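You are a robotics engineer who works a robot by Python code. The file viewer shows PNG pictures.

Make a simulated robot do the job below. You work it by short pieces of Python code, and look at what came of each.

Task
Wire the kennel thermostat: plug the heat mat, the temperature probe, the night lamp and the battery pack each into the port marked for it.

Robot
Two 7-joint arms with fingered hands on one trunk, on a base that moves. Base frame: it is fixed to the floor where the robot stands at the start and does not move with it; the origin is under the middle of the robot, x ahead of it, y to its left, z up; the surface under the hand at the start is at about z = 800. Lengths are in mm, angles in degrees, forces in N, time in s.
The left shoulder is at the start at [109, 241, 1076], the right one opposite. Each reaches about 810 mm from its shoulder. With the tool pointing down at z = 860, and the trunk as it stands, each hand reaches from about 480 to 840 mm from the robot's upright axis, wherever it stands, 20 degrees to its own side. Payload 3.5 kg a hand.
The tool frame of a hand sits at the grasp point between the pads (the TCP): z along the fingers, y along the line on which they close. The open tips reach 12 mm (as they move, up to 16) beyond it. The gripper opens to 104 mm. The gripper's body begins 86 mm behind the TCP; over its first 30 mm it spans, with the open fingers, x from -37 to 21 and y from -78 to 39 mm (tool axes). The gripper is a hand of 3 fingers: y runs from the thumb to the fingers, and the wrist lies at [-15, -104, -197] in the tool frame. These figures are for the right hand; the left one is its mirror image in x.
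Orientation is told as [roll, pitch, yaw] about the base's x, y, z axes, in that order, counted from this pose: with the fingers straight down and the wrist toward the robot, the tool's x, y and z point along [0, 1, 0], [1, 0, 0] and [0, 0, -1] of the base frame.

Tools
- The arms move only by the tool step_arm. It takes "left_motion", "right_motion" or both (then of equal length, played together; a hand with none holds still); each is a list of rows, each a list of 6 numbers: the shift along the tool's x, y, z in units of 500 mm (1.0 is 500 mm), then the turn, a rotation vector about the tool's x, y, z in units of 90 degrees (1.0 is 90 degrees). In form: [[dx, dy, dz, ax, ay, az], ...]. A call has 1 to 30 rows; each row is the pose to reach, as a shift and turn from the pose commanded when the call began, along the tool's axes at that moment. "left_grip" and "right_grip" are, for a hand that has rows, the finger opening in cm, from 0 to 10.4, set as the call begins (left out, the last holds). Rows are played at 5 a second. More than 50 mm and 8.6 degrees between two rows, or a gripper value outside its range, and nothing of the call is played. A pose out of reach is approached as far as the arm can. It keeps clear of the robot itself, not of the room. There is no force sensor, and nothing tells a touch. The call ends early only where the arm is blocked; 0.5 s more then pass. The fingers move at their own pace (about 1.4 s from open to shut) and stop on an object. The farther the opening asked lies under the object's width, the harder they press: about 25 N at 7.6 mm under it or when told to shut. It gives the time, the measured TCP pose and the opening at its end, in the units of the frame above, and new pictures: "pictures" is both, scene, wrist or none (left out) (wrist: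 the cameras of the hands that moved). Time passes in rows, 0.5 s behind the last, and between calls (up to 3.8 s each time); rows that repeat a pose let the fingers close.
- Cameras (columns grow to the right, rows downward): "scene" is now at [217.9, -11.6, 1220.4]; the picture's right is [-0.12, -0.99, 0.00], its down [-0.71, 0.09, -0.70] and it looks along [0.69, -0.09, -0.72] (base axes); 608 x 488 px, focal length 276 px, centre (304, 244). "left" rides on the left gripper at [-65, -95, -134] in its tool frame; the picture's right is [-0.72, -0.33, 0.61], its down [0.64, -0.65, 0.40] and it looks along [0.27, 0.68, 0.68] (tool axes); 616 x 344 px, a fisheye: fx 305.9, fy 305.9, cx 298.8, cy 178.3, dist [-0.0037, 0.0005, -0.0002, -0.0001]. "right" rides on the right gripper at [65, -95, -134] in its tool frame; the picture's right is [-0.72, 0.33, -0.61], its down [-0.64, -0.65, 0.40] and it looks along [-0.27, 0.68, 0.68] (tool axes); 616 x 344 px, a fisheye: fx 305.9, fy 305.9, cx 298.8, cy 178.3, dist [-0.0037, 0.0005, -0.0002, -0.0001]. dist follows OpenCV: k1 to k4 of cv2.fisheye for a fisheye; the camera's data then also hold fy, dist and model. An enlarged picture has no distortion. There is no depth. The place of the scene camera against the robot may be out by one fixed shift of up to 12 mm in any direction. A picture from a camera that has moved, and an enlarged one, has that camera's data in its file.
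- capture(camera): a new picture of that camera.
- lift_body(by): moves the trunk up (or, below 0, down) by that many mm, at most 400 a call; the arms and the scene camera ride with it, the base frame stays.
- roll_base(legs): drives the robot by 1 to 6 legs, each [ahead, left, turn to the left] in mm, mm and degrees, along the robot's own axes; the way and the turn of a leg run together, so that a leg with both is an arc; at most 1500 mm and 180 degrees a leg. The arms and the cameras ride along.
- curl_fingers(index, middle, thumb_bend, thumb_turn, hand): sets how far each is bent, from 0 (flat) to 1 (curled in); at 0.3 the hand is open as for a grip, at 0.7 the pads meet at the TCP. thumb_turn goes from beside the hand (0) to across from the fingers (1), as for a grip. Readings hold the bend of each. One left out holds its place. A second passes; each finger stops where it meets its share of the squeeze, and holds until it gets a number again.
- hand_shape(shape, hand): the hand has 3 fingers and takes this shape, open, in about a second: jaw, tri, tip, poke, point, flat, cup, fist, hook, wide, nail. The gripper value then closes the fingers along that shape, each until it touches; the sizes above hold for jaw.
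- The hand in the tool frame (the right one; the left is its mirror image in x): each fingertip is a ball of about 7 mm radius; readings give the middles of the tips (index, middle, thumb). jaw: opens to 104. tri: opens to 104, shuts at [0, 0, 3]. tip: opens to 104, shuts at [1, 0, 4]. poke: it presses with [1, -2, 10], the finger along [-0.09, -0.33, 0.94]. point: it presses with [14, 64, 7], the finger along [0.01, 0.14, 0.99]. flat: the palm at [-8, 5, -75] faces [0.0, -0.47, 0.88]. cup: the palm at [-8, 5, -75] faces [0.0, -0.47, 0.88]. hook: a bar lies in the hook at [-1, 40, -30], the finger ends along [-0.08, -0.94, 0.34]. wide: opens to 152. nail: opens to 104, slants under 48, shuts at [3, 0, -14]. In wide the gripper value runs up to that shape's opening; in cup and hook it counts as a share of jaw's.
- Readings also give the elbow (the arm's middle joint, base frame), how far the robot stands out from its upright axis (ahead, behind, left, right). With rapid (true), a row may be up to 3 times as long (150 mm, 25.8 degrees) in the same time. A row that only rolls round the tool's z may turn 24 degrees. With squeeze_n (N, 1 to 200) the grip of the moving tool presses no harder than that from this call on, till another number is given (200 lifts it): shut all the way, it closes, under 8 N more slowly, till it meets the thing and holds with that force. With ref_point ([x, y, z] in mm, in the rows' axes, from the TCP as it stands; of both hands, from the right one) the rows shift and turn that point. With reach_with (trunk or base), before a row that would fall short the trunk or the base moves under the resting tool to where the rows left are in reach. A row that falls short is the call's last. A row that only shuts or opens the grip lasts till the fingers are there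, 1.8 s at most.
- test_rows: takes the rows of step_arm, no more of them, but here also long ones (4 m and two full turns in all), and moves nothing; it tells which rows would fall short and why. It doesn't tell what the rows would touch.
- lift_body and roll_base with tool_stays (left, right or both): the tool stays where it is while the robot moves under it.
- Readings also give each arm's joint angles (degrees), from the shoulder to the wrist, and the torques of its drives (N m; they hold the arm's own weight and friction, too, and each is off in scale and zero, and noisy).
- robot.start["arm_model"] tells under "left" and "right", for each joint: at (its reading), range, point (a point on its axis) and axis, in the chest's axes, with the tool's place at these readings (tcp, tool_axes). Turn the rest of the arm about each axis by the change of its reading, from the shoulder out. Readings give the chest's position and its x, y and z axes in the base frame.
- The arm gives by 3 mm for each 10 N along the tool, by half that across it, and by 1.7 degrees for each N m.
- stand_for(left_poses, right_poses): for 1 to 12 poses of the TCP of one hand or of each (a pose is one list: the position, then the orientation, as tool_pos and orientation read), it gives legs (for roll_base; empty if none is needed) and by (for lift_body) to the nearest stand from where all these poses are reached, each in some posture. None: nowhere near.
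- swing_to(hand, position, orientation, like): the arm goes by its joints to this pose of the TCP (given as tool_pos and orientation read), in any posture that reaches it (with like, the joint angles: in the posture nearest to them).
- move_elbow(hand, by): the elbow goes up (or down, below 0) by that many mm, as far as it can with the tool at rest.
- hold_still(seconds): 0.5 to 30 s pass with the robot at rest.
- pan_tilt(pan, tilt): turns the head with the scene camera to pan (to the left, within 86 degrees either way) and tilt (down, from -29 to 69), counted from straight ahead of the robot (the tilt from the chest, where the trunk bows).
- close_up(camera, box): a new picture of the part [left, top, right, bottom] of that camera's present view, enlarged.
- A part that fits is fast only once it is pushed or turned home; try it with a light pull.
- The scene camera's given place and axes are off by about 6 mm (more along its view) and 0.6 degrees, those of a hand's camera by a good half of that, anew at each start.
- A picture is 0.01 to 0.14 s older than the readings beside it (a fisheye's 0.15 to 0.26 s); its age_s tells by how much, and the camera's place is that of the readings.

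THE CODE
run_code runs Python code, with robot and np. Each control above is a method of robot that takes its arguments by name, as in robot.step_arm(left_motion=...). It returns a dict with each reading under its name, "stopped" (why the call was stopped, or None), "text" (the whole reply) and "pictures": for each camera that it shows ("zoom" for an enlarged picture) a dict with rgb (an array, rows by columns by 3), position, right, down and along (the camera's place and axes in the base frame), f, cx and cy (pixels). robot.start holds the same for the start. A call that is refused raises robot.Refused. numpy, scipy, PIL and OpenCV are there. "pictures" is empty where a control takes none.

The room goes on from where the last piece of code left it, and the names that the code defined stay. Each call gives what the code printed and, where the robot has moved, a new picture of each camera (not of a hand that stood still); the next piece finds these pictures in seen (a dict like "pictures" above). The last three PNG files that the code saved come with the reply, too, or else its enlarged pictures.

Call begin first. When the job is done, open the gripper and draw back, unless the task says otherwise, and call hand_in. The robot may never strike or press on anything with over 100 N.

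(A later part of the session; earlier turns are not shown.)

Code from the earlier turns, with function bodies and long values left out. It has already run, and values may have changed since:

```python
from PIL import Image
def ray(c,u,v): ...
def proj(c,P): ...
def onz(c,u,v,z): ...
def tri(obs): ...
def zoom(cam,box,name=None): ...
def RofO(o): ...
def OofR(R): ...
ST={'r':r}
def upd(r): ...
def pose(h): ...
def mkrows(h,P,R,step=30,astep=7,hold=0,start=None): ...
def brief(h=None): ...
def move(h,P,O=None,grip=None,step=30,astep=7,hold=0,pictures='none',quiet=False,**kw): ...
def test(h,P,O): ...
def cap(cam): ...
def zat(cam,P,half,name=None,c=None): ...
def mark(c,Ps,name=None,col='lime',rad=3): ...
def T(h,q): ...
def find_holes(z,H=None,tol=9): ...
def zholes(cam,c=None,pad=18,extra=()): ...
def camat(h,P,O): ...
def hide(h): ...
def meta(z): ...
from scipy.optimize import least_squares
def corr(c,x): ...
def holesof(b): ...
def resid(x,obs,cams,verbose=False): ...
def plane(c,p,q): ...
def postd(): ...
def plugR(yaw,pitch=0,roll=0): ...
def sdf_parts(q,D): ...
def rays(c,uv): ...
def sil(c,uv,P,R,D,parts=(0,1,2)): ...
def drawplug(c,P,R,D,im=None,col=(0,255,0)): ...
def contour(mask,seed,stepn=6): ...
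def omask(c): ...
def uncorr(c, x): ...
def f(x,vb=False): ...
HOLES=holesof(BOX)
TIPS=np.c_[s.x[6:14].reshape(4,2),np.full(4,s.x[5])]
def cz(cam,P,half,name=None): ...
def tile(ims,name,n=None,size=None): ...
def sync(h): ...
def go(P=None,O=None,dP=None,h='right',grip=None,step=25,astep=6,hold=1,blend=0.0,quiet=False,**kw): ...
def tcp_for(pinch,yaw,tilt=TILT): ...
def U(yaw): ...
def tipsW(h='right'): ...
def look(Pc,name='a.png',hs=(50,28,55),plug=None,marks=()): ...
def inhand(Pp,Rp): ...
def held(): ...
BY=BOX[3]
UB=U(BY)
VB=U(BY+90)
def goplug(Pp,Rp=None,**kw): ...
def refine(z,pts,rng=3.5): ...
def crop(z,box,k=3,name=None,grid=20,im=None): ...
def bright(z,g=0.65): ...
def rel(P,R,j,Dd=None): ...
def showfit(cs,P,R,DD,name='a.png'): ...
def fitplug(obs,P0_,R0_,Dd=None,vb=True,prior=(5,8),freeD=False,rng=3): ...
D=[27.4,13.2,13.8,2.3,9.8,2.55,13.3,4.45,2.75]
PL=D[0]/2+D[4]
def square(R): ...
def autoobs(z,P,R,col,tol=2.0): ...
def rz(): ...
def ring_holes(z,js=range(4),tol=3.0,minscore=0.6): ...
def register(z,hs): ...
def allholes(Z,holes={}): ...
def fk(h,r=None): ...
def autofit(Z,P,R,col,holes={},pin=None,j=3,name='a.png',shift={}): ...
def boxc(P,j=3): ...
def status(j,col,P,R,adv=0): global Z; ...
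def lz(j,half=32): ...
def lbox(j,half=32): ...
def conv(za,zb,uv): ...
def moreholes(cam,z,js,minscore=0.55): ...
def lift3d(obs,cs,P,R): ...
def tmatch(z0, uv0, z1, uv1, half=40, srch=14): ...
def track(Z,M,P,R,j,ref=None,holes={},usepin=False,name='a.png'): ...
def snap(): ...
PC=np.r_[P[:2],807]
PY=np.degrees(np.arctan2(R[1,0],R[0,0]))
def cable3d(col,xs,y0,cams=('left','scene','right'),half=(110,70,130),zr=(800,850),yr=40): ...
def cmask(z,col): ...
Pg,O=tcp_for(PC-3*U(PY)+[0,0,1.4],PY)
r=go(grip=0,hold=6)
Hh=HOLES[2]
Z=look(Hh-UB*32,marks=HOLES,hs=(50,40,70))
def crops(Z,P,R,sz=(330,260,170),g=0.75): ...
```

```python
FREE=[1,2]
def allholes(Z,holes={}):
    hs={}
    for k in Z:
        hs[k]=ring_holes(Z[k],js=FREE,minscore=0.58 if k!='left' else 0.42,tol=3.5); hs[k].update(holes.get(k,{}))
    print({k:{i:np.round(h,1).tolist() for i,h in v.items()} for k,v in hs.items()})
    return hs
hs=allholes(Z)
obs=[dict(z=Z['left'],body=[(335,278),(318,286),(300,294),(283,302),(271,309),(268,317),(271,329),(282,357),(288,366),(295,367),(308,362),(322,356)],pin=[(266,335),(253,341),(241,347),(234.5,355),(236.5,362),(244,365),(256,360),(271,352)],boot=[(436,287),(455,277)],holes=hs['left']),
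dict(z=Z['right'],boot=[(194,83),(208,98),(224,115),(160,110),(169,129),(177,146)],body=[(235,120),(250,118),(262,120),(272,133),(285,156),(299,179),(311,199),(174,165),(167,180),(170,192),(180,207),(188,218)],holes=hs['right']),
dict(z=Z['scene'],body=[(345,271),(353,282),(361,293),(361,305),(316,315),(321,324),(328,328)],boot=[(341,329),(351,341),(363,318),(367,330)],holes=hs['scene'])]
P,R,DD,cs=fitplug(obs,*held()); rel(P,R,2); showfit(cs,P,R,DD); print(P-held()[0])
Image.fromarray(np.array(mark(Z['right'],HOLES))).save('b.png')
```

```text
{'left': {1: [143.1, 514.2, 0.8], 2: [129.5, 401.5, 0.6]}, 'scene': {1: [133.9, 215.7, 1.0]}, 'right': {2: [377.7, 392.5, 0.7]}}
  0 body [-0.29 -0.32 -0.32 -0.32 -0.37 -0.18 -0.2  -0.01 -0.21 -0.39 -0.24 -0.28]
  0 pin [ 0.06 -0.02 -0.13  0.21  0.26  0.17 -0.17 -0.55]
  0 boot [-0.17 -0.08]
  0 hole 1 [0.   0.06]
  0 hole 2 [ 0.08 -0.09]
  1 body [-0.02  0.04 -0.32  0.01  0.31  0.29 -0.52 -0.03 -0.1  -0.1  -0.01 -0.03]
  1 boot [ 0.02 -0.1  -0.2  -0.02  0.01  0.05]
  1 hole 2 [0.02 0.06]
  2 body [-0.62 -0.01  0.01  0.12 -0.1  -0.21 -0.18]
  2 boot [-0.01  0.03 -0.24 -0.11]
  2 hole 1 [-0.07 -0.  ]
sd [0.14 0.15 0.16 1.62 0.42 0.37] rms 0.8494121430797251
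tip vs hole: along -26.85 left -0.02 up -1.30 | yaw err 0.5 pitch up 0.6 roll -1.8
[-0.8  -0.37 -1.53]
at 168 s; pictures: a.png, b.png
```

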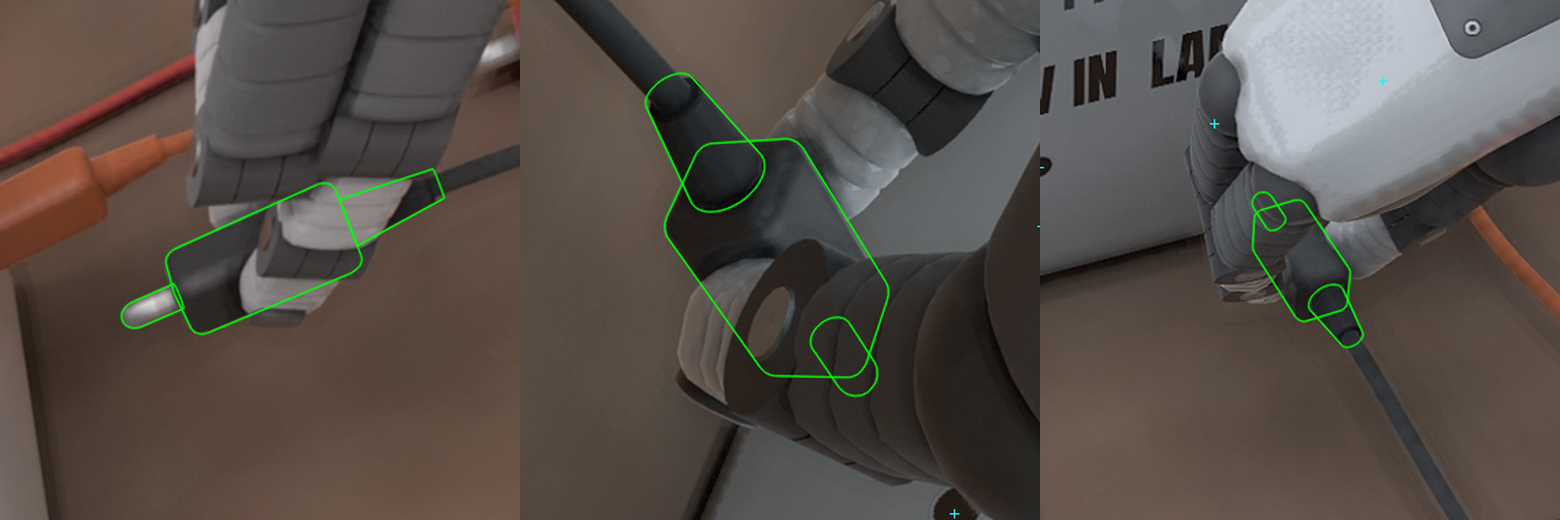

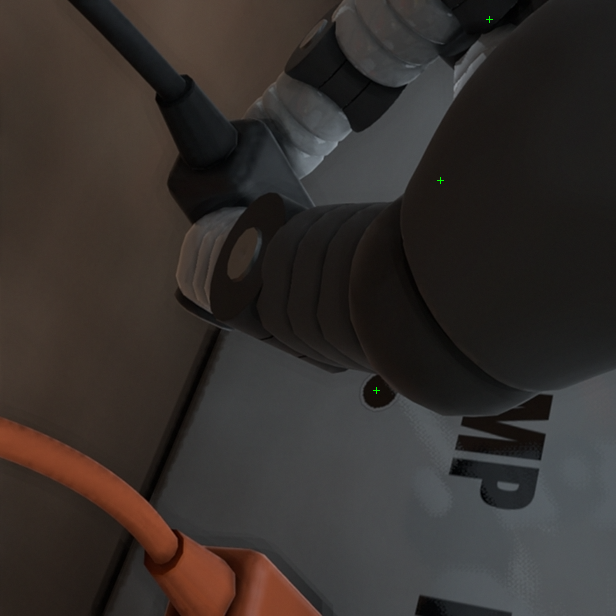

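```python
M=lift3d(obs,cs,P,R); IH=inhand(P,R)
goplug(Hh-UB*(PL+3),square(R),step=4,astep=2,hold=4)
Z=look(Hh-UB*15,marks=HOLES,hs=(45,36,70))
P,R=track(Z,M,*held(),2)
```

```text
right cmd [750.17 -71.92 845.75] err [-0.07 -0.88 -0.45] [0.1  0.05 0.22] w 6.7 elb [496.5, -371.4, 994.1] t 169.6
{'left': {1: [214.6, 500.6, 0.9], 2: [198.3, 364.9, 0.6]}, 'scene': {1: [142.1, 246.6, 1.0]}, 'right': {1: [422.3, 126.4, 0.7]}}
sd [0.15 0.17 0.17 1.64 0.5  0.43] rms 1.2595523061227007
sd [0.14 0.17 0.17 1.52 0.46 0.45] rms 1.0769850012740707
tip vs hole: along -2.27 left 0.07 up -0.06 | yaw err 0.2 pitch up 0.1 roll -0.8
at 170 s; pictures: scene, right, b.png, c.png, a.png
```

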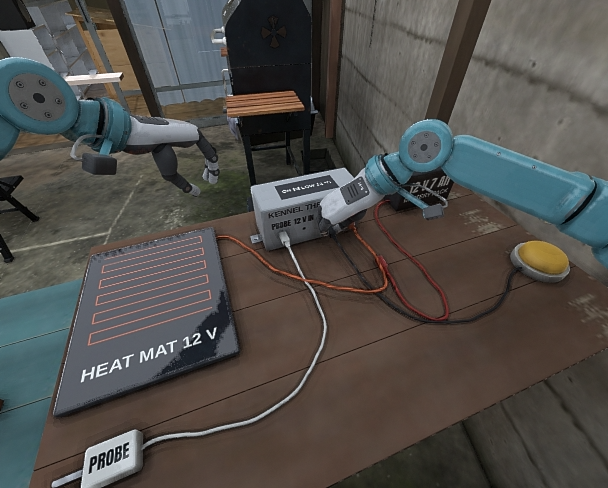

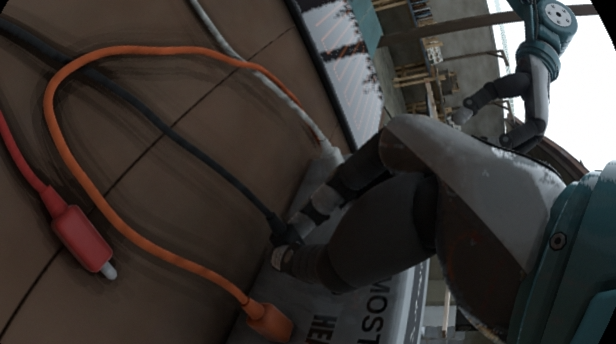

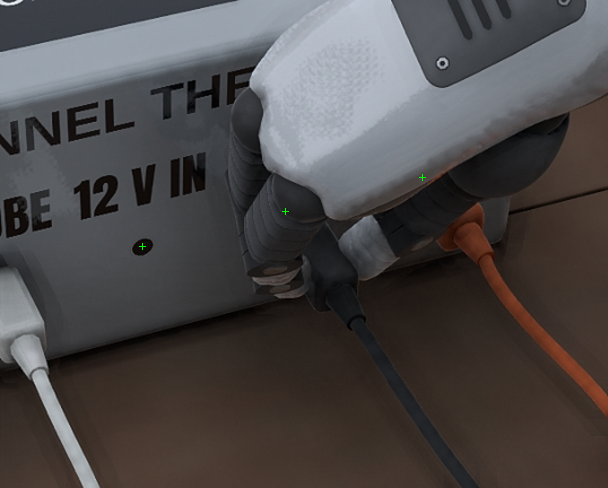

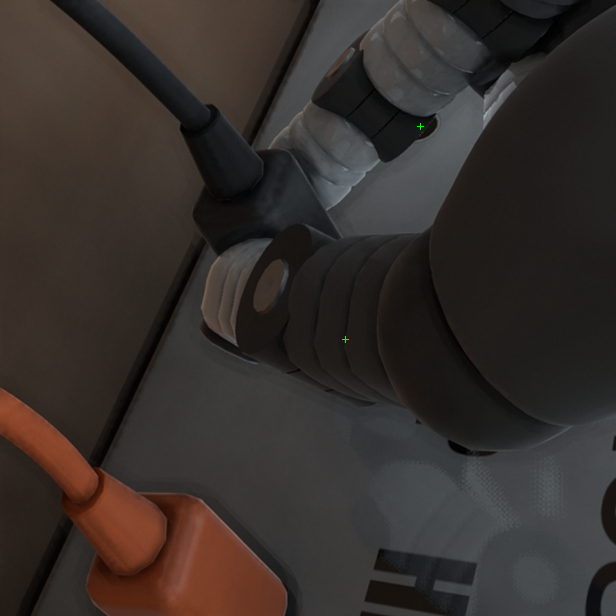

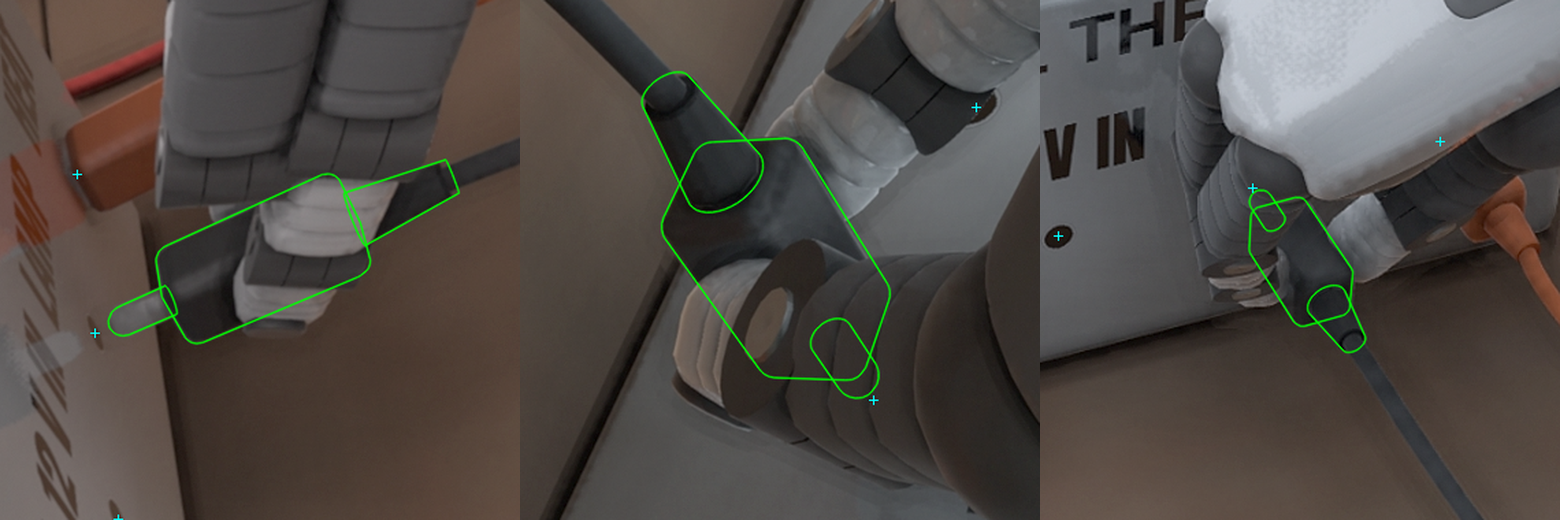

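```python
IH=inhand(P,R)
r=go(dP=UB*7.3,step=1.5,hold=3); print(r['right_joint torques'],r['right_fingertips'])
Z=look(Hh-UB*15,marks=HOLES,hs=(45,36,70))
FREE=[1]
P,R=track(Z,M,held()[0]-1.7*UB,held()[1],2); print((P-held()[0])@UB)
```

```text
right cmd [757.37 -70.72 845.75] err [-2.87 -0.38  0.95] [0.08 0.15 0.32] w 6.8 elb [499.7, -372.4, 995.4] t 171.3
[10.36, 3.81, 8.15, 0.49, -0.27, 0.98, -0.21] [[0.8, 11.1, 3.7], [-7.3, -3.4, -59.0], [0.2, -11.9, 2.9]]
{'left': {1: [213.7, 501.5, 0.9]}, 'scene': {1: [142.0, 246.5, 1.0]}, 'right': {}}
right shift px 16 -7
sd [0.24 0.26 0.32 1.55 0.55 0.47] rms 1.6180161186668378
sd [0.23 0.26 0.32 1.54 0.46 0.43] rms 1.1227606852467888
tip vs hole: along 2.54 left 0.58 up 0.46 | yaw err 0.7 pitch up -2.2 roll -1.1
-2.4755795045995157
at 171 s; pictures: scene, right, b.png, c.png, a.png
```

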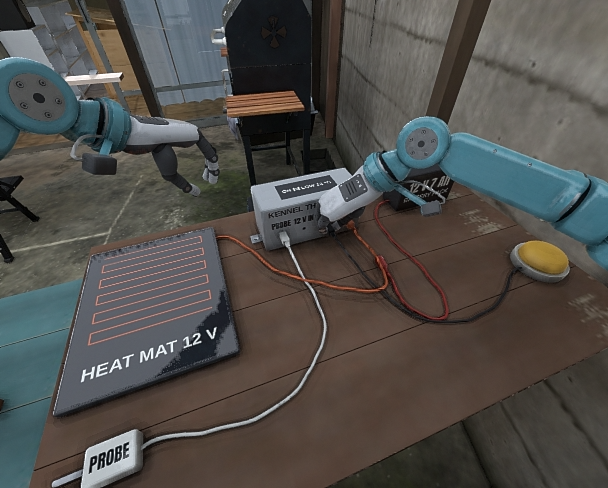

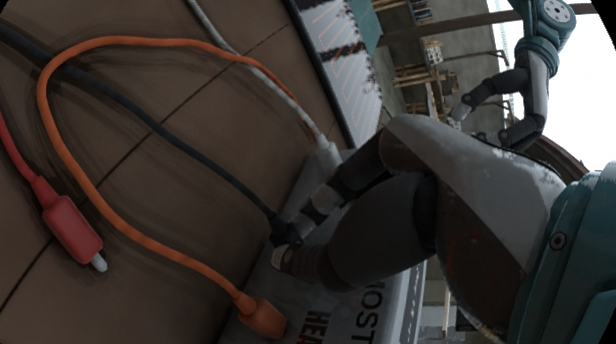

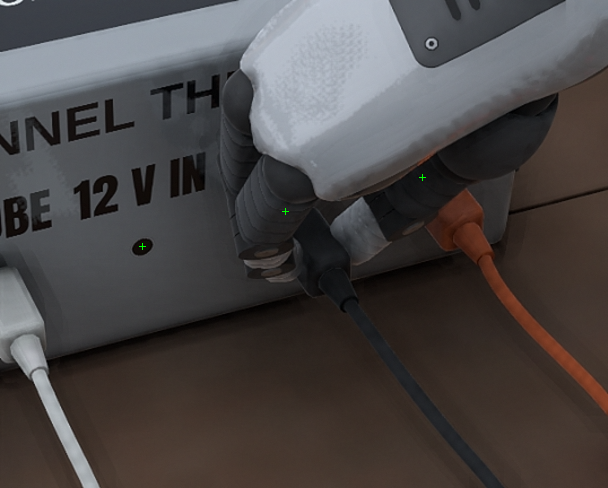

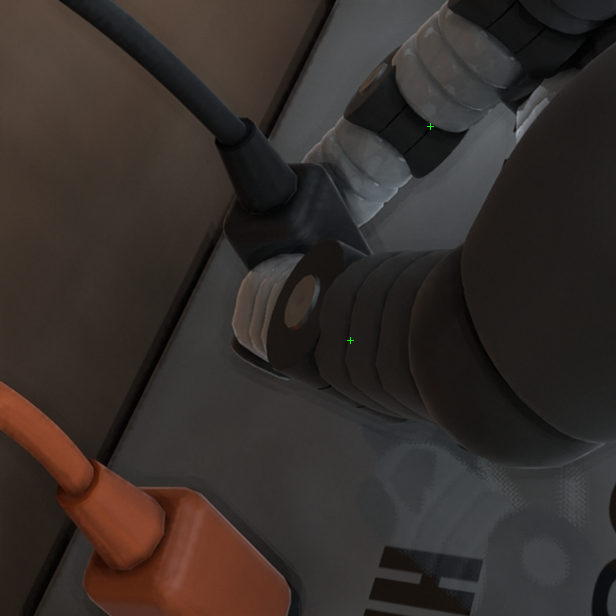

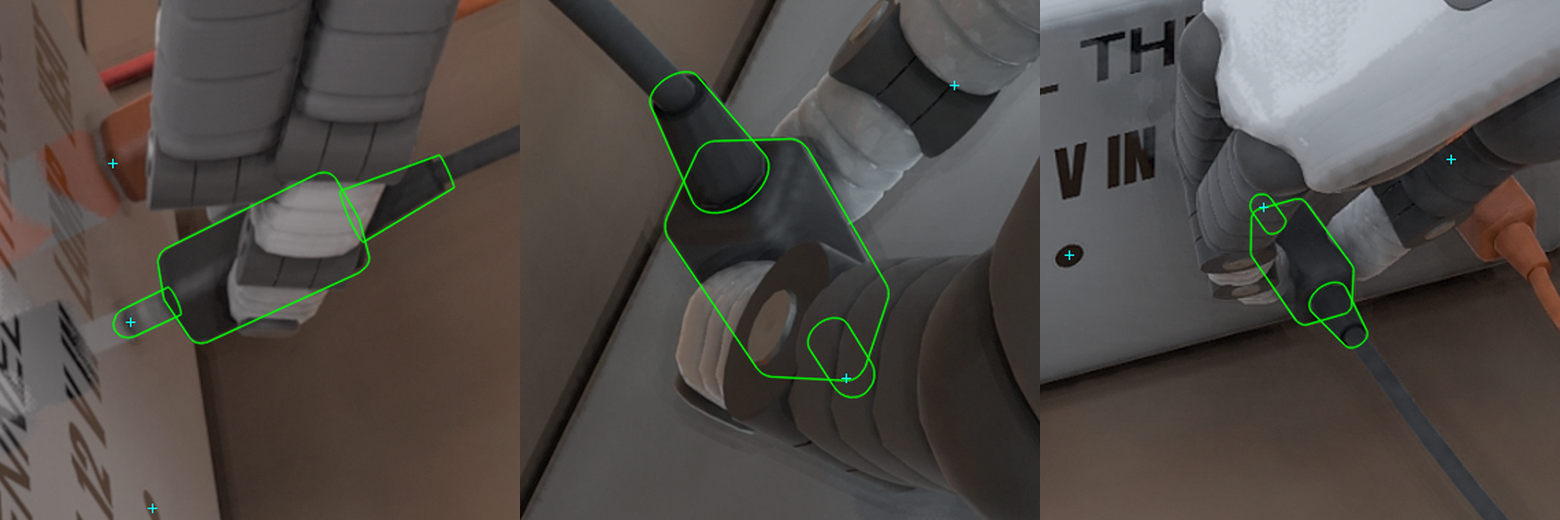

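```python
LB=lbox(2,36); ims=[]
go(dP=-VB*0.5+[0,0,-0.8],hold=3,grip=0,squeeze_n=19); snap()
for d,l in ((4,0.7),(4,0.4),(3,0)):
    r=go(dP=UB*d-VB*l,step=1,hold=3); print(r['right_joint torques'],r['right_fingertips']); snap()
Z=look(Hh-UB*15,marks=HOLES,hs=(50,36,70))
tile(ims,'a.png',size=400)
```

```text
right cmd [757.45 -71.21 844.95] err [-1.85  0.41  1.85] [-0.02  0.13  0.32] w 5.9 elb [499.2, -368.6, 994.4] t 172.2
right cmd [761.52 -71.24 844.95] err [-2.82  0.54  1.55] [0.06 0.24 0.52] w 5.9 elb [502.9, -368.7, 990.3] t 173.9
[11.33, 4.6, 8.82, -1.21, -1.17, 1.64, -0.42] [[0.8, 11.1, 3.7], [-8.5, -2.1, -59.8], [2.0, -10.9, 3.3]]
right cmd [765.53 -70.98 844.95] err [-3.43  0.48  2.15] [0.06 0.24 0.42] w 5.9 elb [500.5, -363.6, 990.9] t 175.6
[11.37, 4.24, 8.79, -1.17, -1.11, 1.59, -0.43] [[0.8, 11.1, 3.7], [-8.5, -2.1, -59.8], [0.3, -11.4, 3.7]]
right cmd [768.49 -70.48 844.95] err [-5.49 -0.12  1.55] [-0.05  0.33  0.42] w 5.9 elb [506.4, -363.8, 991.9] t 177.1
[11.56, 3.74, 8.95, -0.74, -1.09, 2.18, -0.46] [[0.8, 11.1, 3.7], [-8.5, -2.1, -59.8], [0.9, -10.9, 3.3]]
at 177 s; pictures: scene, right, b.png, c.png, a.png
```

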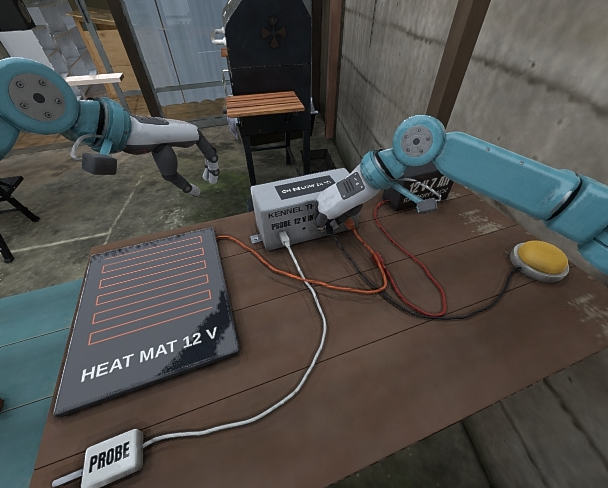

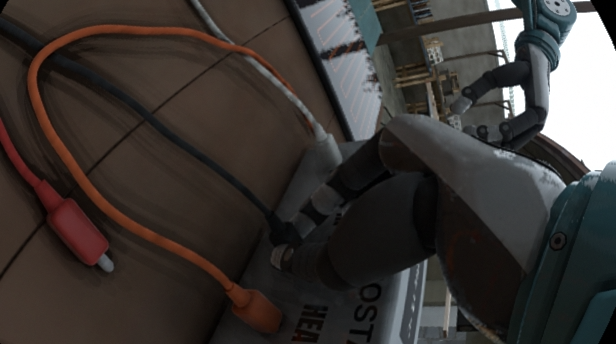

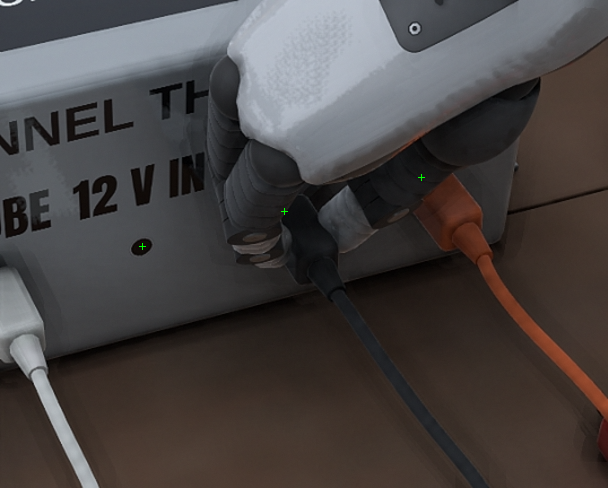

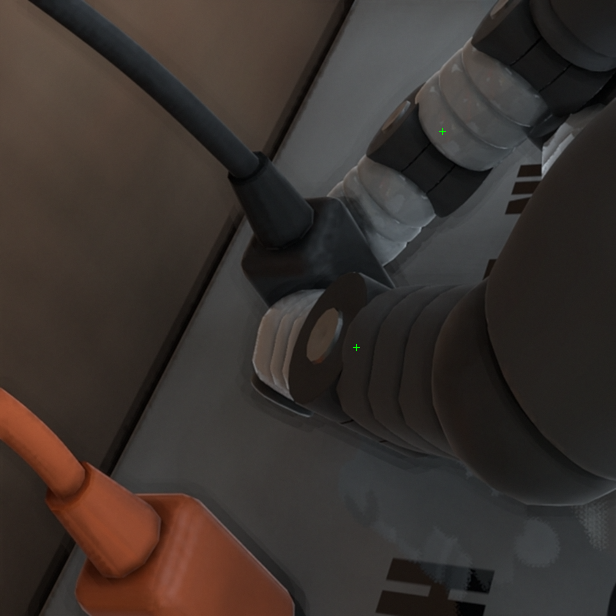

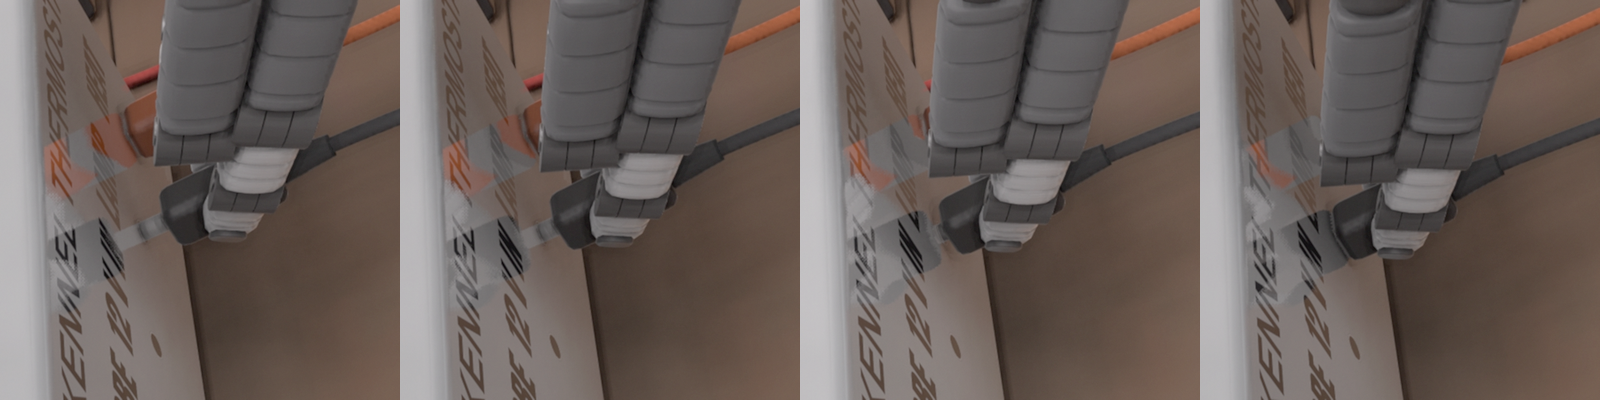

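```python
ims=[]
r=go(dP=UB*1.5,step=1,hold=3); print(r['right_joint torques']); snap()
r=go(dP=-UB*7,step=1.5,hold=2); print(r['right_joint torques'])
r=go(dP=-UB*2.4,step=1,hold=3); print(r['right_joint torques']); snap()
r=go(dP=UB*4.7,step=1.5,hold=2); print(r['right_joint torques'])
r=go(dP=-UB*2.2,step=1.5,hold=1)
r=go(grip=22,hold=5)
r=go(dP=-UB*5+[0,0,20],step=7)
r=go(dP=-UB*25+[0,0,50],step=15,hold=2)
go([705,-150,915],[-15,0,90],step=20,hold=2,blend=0.3)
snap()
tile(ims,'a.png',size=520)
RC=np.r_[TIPS[3,:2],807]-21*U(10)
Image.fromarray(bright(cz('scene',RC,60),0.8)).save('b.png')
Image.fromarray(bright(cz('right',RC,110),0.8)).save('c.png')
```

```text
right cmd [769.96 -70.23 844.95] err [-6.46 -0.37  1.65] [-0.17  0.41  0.52] w 6.0 elb [508.7, -361.4, 993.2] t 178.4
[12.41, 4.21, 9.68, -1.92, -1.8, 2.78, -0.61]
right cmd [763.06 -71.39 844.95] err [-0.46 -0.31  1.15] [0.19 0.06 0.42] w 6.2 elb [499.4, -369.1, 994.5] t 179.9
[9.92, 5.14, 7.8, 0.11, -0.33, 0.35, -0.18]
right cmd [760.69 -71.79 844.95] err [ 1.01 -0.91  1.35] [0.1  0.05 0.32] w 6.2 elb [501.3, -369.1, 994.9] t 181.2
[9.47, 4.33, 7.08, 1.17, 0.23, -0.15, -0.05]
right cmd [765.33 -71.01 844.95] err [-1.43 -0.89  0.15] [-0.02  0.13  0.32] w 6.3 elb [500.4, -367.1, 994.4] t 182.7
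[9.97, 4.67, 7.53, 0.05, -0.65, 0.92, -0.19]
right cmd [763.16 -71.37 844.95] err [ 0.44 -0.73  0.35] [0.06 0.24 0.12] w 6.2 elb [500.6, -368.5, 996.5] t 183.5
right cmd [763.16 -71.37 844.95] err [ 0.74 -0.13  1.05] [ 0.1   0.05 -0.08] w 20.3 elb [500.6, -368.5, 996.5] t 185.6
right cmd [758.23 -72.2  864.95] err [-0.93 -3.    0.15] [-0.    0.03 -0.08] w 20.3 elb [498.8, -370.3, 1002.4] t 186.6
right cmd [733.57 -76.32 914.95] err [-0.77 -1.78  0.55] [ 0.1   0.05 -0.08] w 20.3 elb [495.2, -382.5, 1023.3] t 187.9
right cmd [ 705. -150.  915.] err [-0.7 -1.4  2.5] [0. 0. 0.] w 20.3 elb [452.4, -416.4, 1038.5] t 189.3
at 189 s; pictures: scene, right, a.png, b.png, c.png
```

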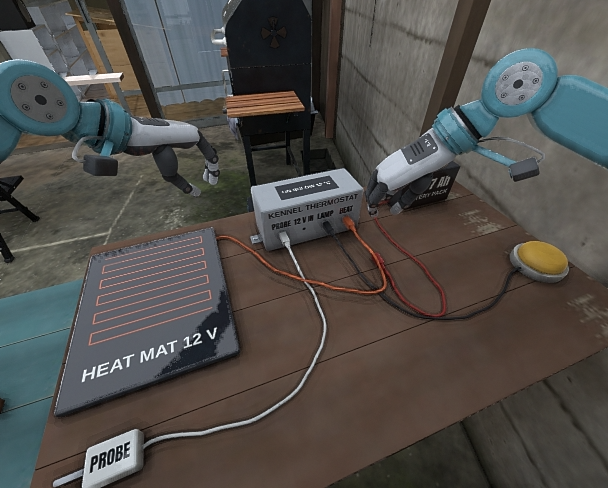

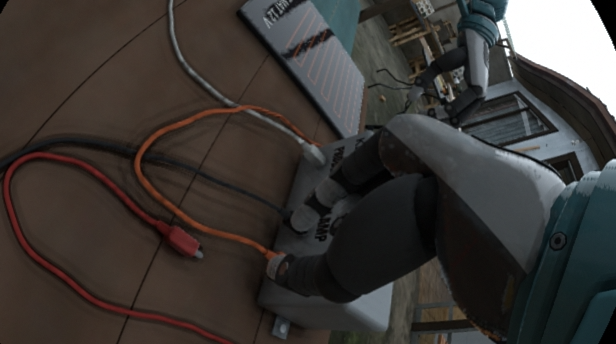

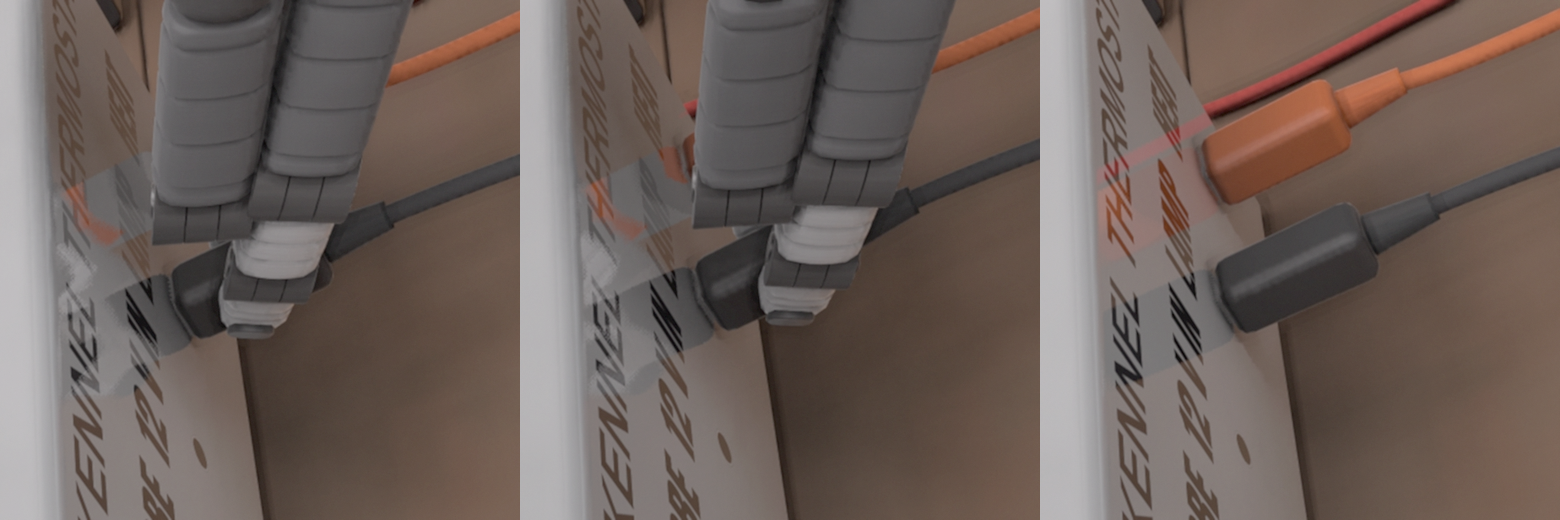

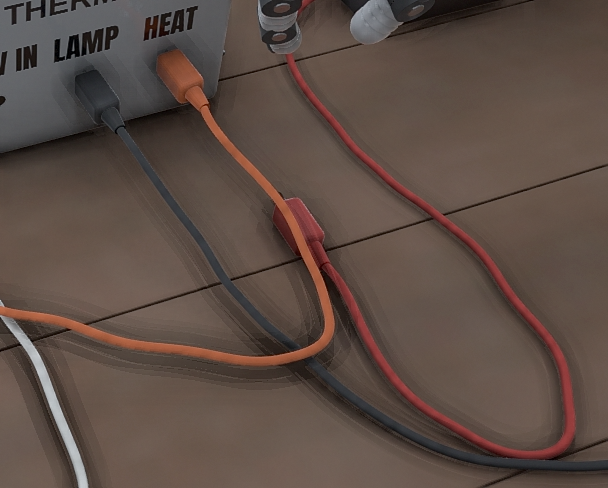

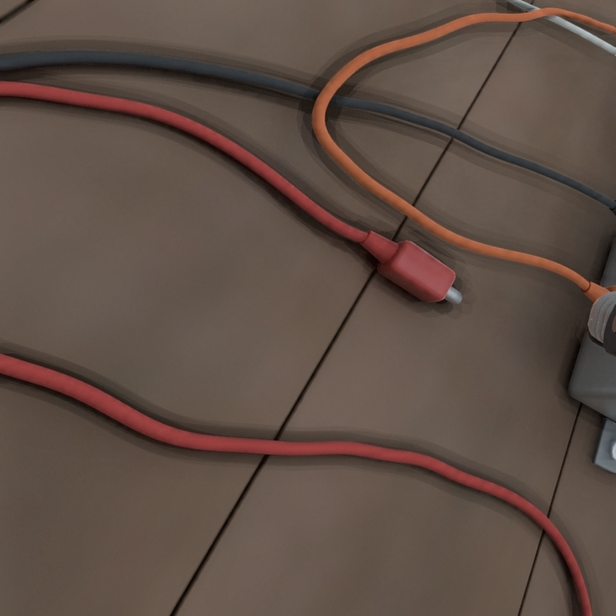

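```python
Z=look(RC+15*UB+[0,0,10],marks=HOLES,hs=(60,45,90))
P,R=autofit(Z,RC,plugR(10),'red',j=1,name='a.png'); print(P)
PC=np.r_[P[:2],807]; PY=np.degrees(np.arctan2(R[1,0],R[0,0])); print(PC,PY)
C=cable3d('orange',np.arange(730,620,-10),-130)
for q in C: e=q[:3]-PC; print(q,'along %.0f left %.0f up %.0f'%(e@U(PY),e@U(PY+90),e[2]))
```

```text
{'left': {}, 'scene': {}, 'right': {}}
left shifted (np.float64(3.0), np.float64(1.0))
scene shifted (np.float64(1.0), np.float64(4.0))
right shifted (np.float64(-4.0), np.float64(-3.0))
sd [0.85 0.86 1.09 1.26 0.47 0.28] rms 3.79661094555585
sd [0.84 0.88 1.12 1.17 0.42 0.25] rms 1.2300925323940806
sd [0.81 0.84 0.99 1.01 0.41 0.23] rms 1.0102731646811987
tip vs hole: along -86.98 left -113.94 up -29.73 | yaw err -1.6 pitch up -1.8 roll 1.1
[ 682.31 -152.19  810.45]
[ 682.31 -152.19  807.  ] 7.854381645654979
[ 730.  -122.5  837.     6. ] along 51 left 23 up 30
[ 720.  -126.5  835.5    6. ] along 41 left 20 up 28
[ 710.  -131.5  832.5    6. ] along 30 left 17 up 26
[ 700.  -136.5  830.     6. ] along 20 left 13 up 23
[ 690.  -139.5  827.5    6. ] along 9 left 12 up 20
[ 680.  -142.   824.5    6. ] along -1 left 10 up 18
[ 670.  -142.   821.5    6. ] along -11 left 12 up 14
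[ 660. -143.  820.    6.] along -21 left 12 up 13
[ 650.  -144.   818.5    6. ] along -31 left 13 up 12
[ 640.  -143.5  816.5    6. ] along -41 left 14 up 10
[ 630. -142.  815.    6.] along -50 left 17 up 8
at 189 s; pictures: b.png, c.png, a.png
```

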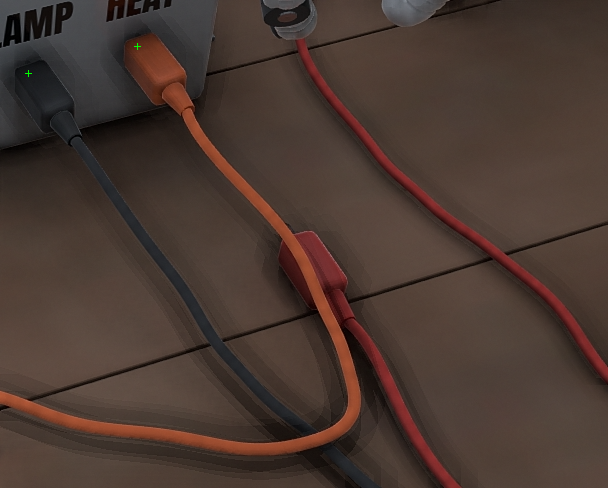

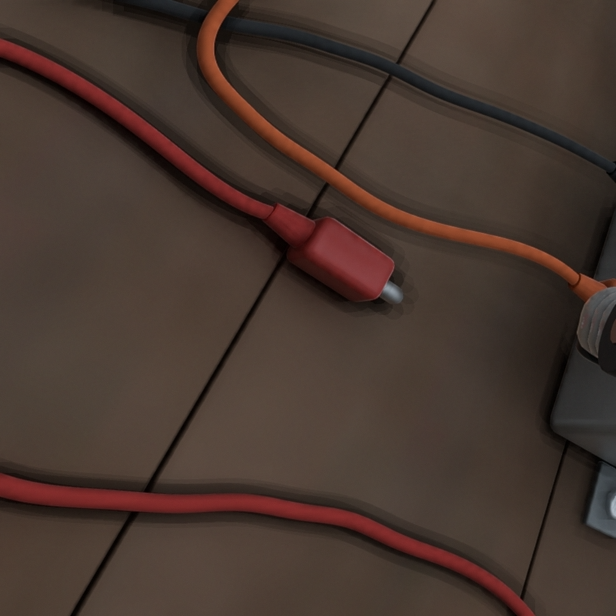

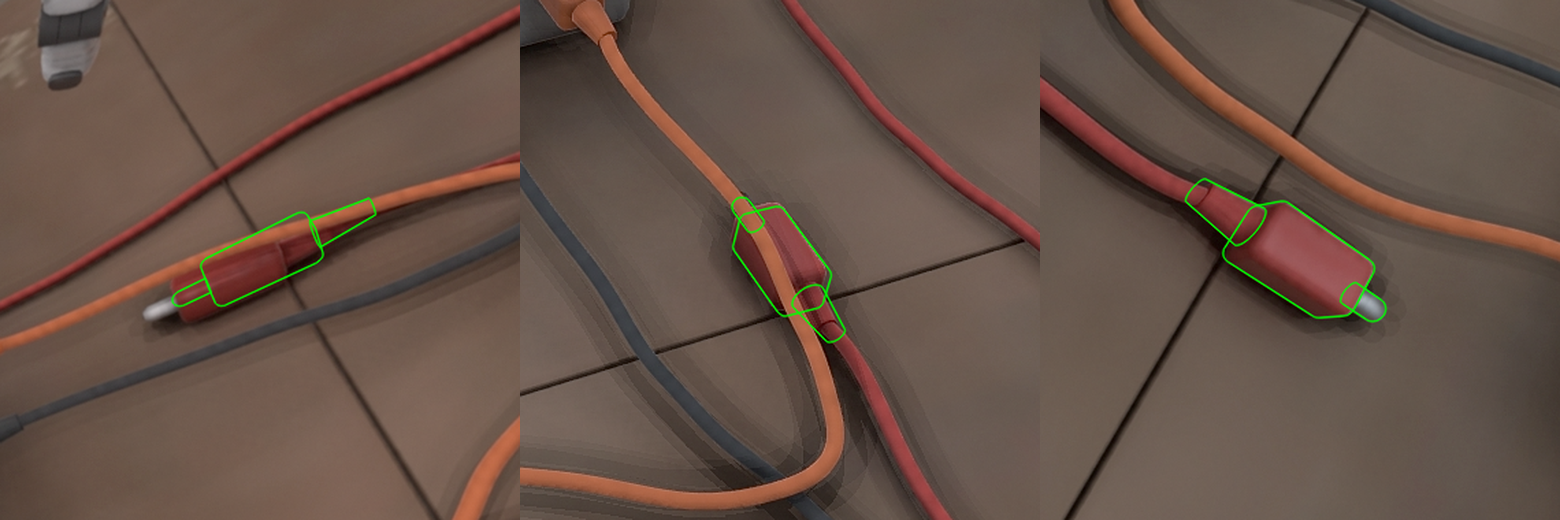

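```python
def tablefit(Z,P,yaw,col,cams=('right','scene','left')):
    x=np.r_[P[:2],yaw]
    for tol in (4,2,1):
        ob=[]
        for k in cams:
            b,o=autoobs(Z[k],np.r_[x[:2],807],plugR(x[2]),col,tol); ob.append((Z[k],np.vstack([b,o])+.5))
        def f(y):
            res=[sil(corr(c,np.r_[y[3+2*i:5+2*i],0,0,0,0]),uv,np.r_[y[:2],807],plugR(y[2]),D,(0,2))/0.3 for i,(c,uv) in enumerate(ob)]
            return np.concatenate(res+[y[3:]/0.25])
        s=least_squares(f,np.r_[x,np.zeros(2*len(cams))],loss='cauchy'); x=s.x[:3]
    print(s.x); return np.r_[x[:2],807],x[2]
PC,PY=tablefit(Z,np.array([686,-152,807]),8,'red')
showfit([Z[k] for k in Z],PC,plugR(PY),D)
for q in C: e=q[:3]-PC; print('along %.0f left %.0f up %.0f'%(e@U(PY),e@U(PY+90),e[2]))
```

```text
[ 691.24 -152.09    7.49   -0.39   -0.     -0.82   -0.31    0.03    0.02]
along 42 left 24 up 30
along 32 left 22 up 28
along 21 left 18 up 26
along 11 left 14 up 23
along 0 left 13 up 20
along -10 left 11 up 18
along -20 left 13 up 14
along -30 left 13 up 13
along -40 left 13 up 12
along -50 left 15 up 10
along -59 left 18 up 8
at 189 s; pictures: a.png
```

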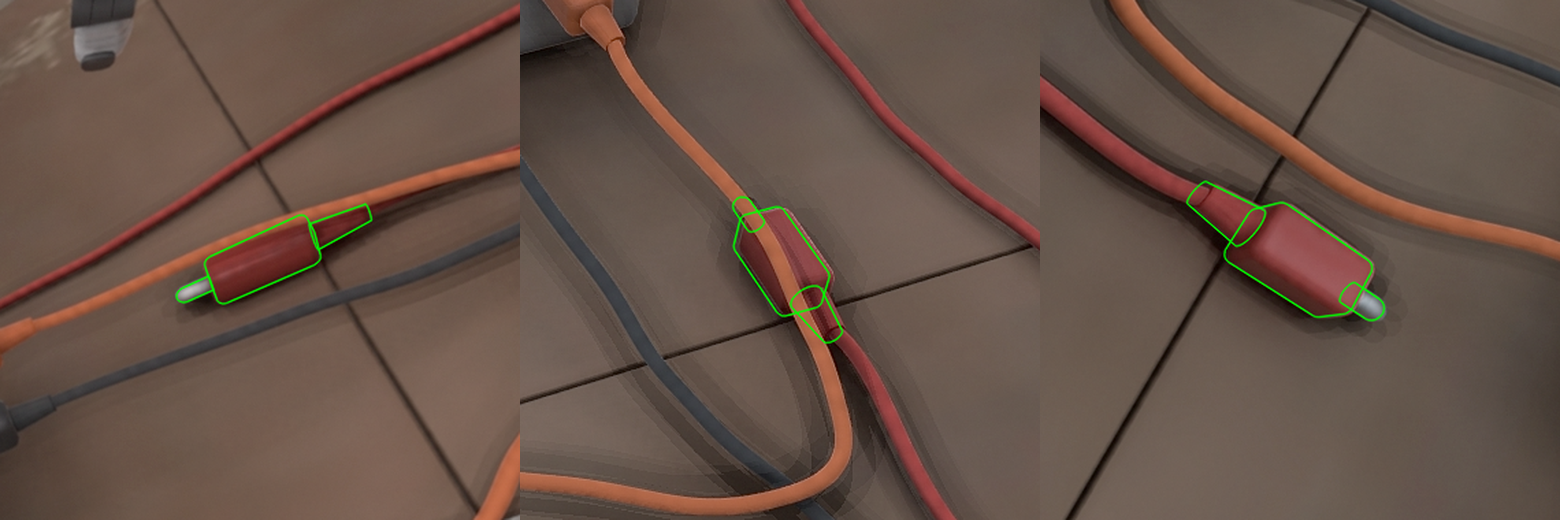

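```python
Pg,O=tcp_for(PC-3*U(PY)+[0,0,1.3],PY); VP=U(PY+90); UZ=np.array([0,0,1.])
go(Pg-VP*28+UZ*55,O,grip=24,blend=0.3,step=15,hold=2)
go(Pg-VP*28+UZ*25,O,step=8,blend=0.3,hold=2)
go(Pg-VP*27+UZ*15.5,O,step=3,hold=1)
go(Pg-VP*12+UZ*15,O,step=3,hold=2)
print(np.array([[(t-PC)@U(PY),(t-PC)@VP,(t-PC)[2]] for t in tipsW()]))
Z=look(PC+[0,0,10],plug=(PC,plugR(PY)),marks=tipsW(),hs=(50,32,70))
```

```text
right cmd [ 690.24 -180.46  866.93] err [-0.74 -2.84  0.87] [-0.   -0.    0.01] w 21.8 elb [398.0, -448.7, 1048.2] t 190.7
right cmd [ 690.24 -180.46  836.93] err [0.16 0.86 0.27] [-0.01  0.1   0.01] w 21.8 elb [402.8, -447.6, 1040.0] t 192.0
right cmd [ 690.11 -179.47  827.43] err [-1.11 -0.03  1.07] [-0.01  0.1   0.01] w 21.8 elb [402.6, -446.5, 1036.6] t 193.3
right cmd [ 688.16 -164.6   826.93] err [ 0.74  1.4  -0.73] [0.09 0.11 0.01] w 24.8 elb [412.1, -441.1, 1031.6] t 195.3
[[ -2.88   7.29  16.12]
 [-15.26 -14.7   65.79]
 [ -2.81 -30.81  16.63]]
at 195 s; pictures: scene, right, a.png, b.png, c.png
```

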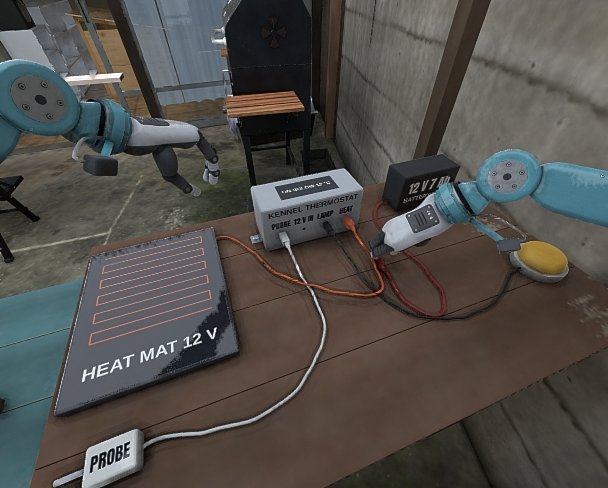

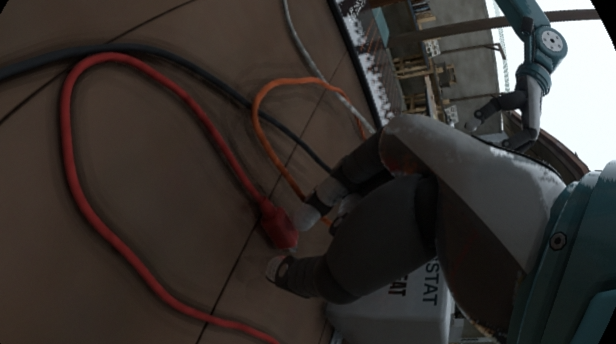

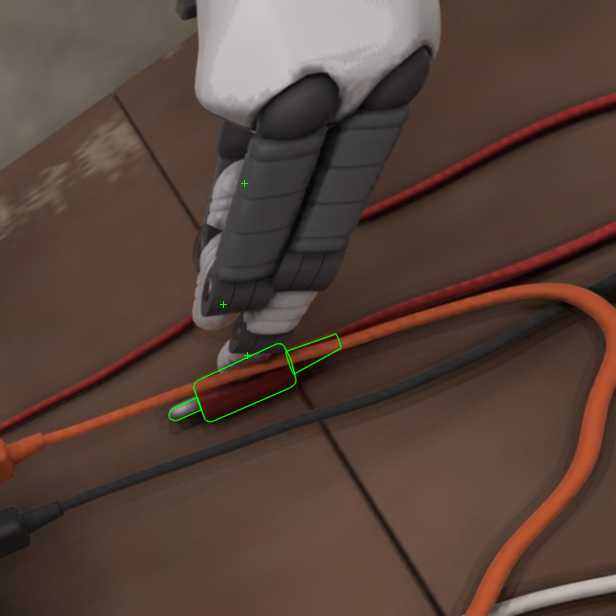

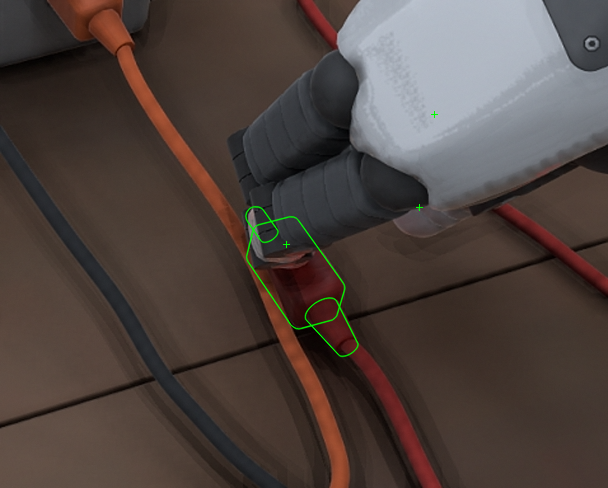

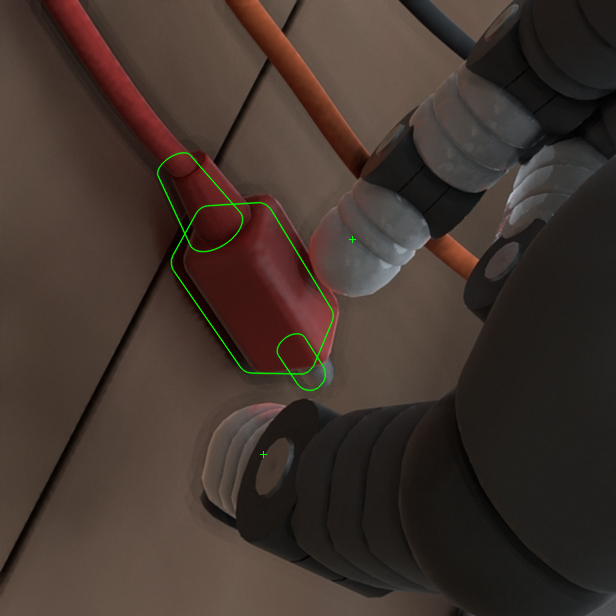

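```python
go(Pg-VP*6+UZ*13,O,step=3,hold=0)
go(Pg-VP*1.5+UZ*8,O,step=3,hold=0)
go(Pg+VP*0.3+UZ*3,O,step=3,hold=0)
go(Pg+VP*0.5,O,step=3,hold=2)
print(np.array([[(t-PC)@U(PY),(t-PC)@VP,(t-PC)[2]] for t in tipsW()]))
Z=look(PC+[0,0,5],plug=(PC,plugR(PY)),marks=tipsW(),hs=(50,32,70))
```

```text
right cmd [ 687.37 -158.65  824.93] err [ 0.53  0.55 -0.33] [ 0.1   0.01 -0.09] w 22.6 elb [409.8, -441.7, 1034.0] t 196.2
right cmd [ 686.79 -154.19  819.93] err [ 0.31  1.39 -0.73] [ 0.09  0.11 -0.09] w 22.6 elb [415.8, -439.8, 1030.0] t 197.1
right cmd [ 686.55 -152.4   814.93] err [-0.35  1.7   0.37] [ 0.1   0.01 -0.09] w 22.5 elb [413.3, -436.8, 1030.5] t 197.8
right cmd [ 686.53 -152.2   811.93] err [0.37 1.   1.17] [ 0.1   0.01 -0.09] w 22.3 elb [417.1, -438.4, 1027.7] t 198.7
[[ -2.34  20.35   2.24]
 [-15.76  -2.52  52.67]
 [ -3.26 -18.65   3.53]]
at 199 s; pictures: scene, right, a.png, b.png, c.png
```

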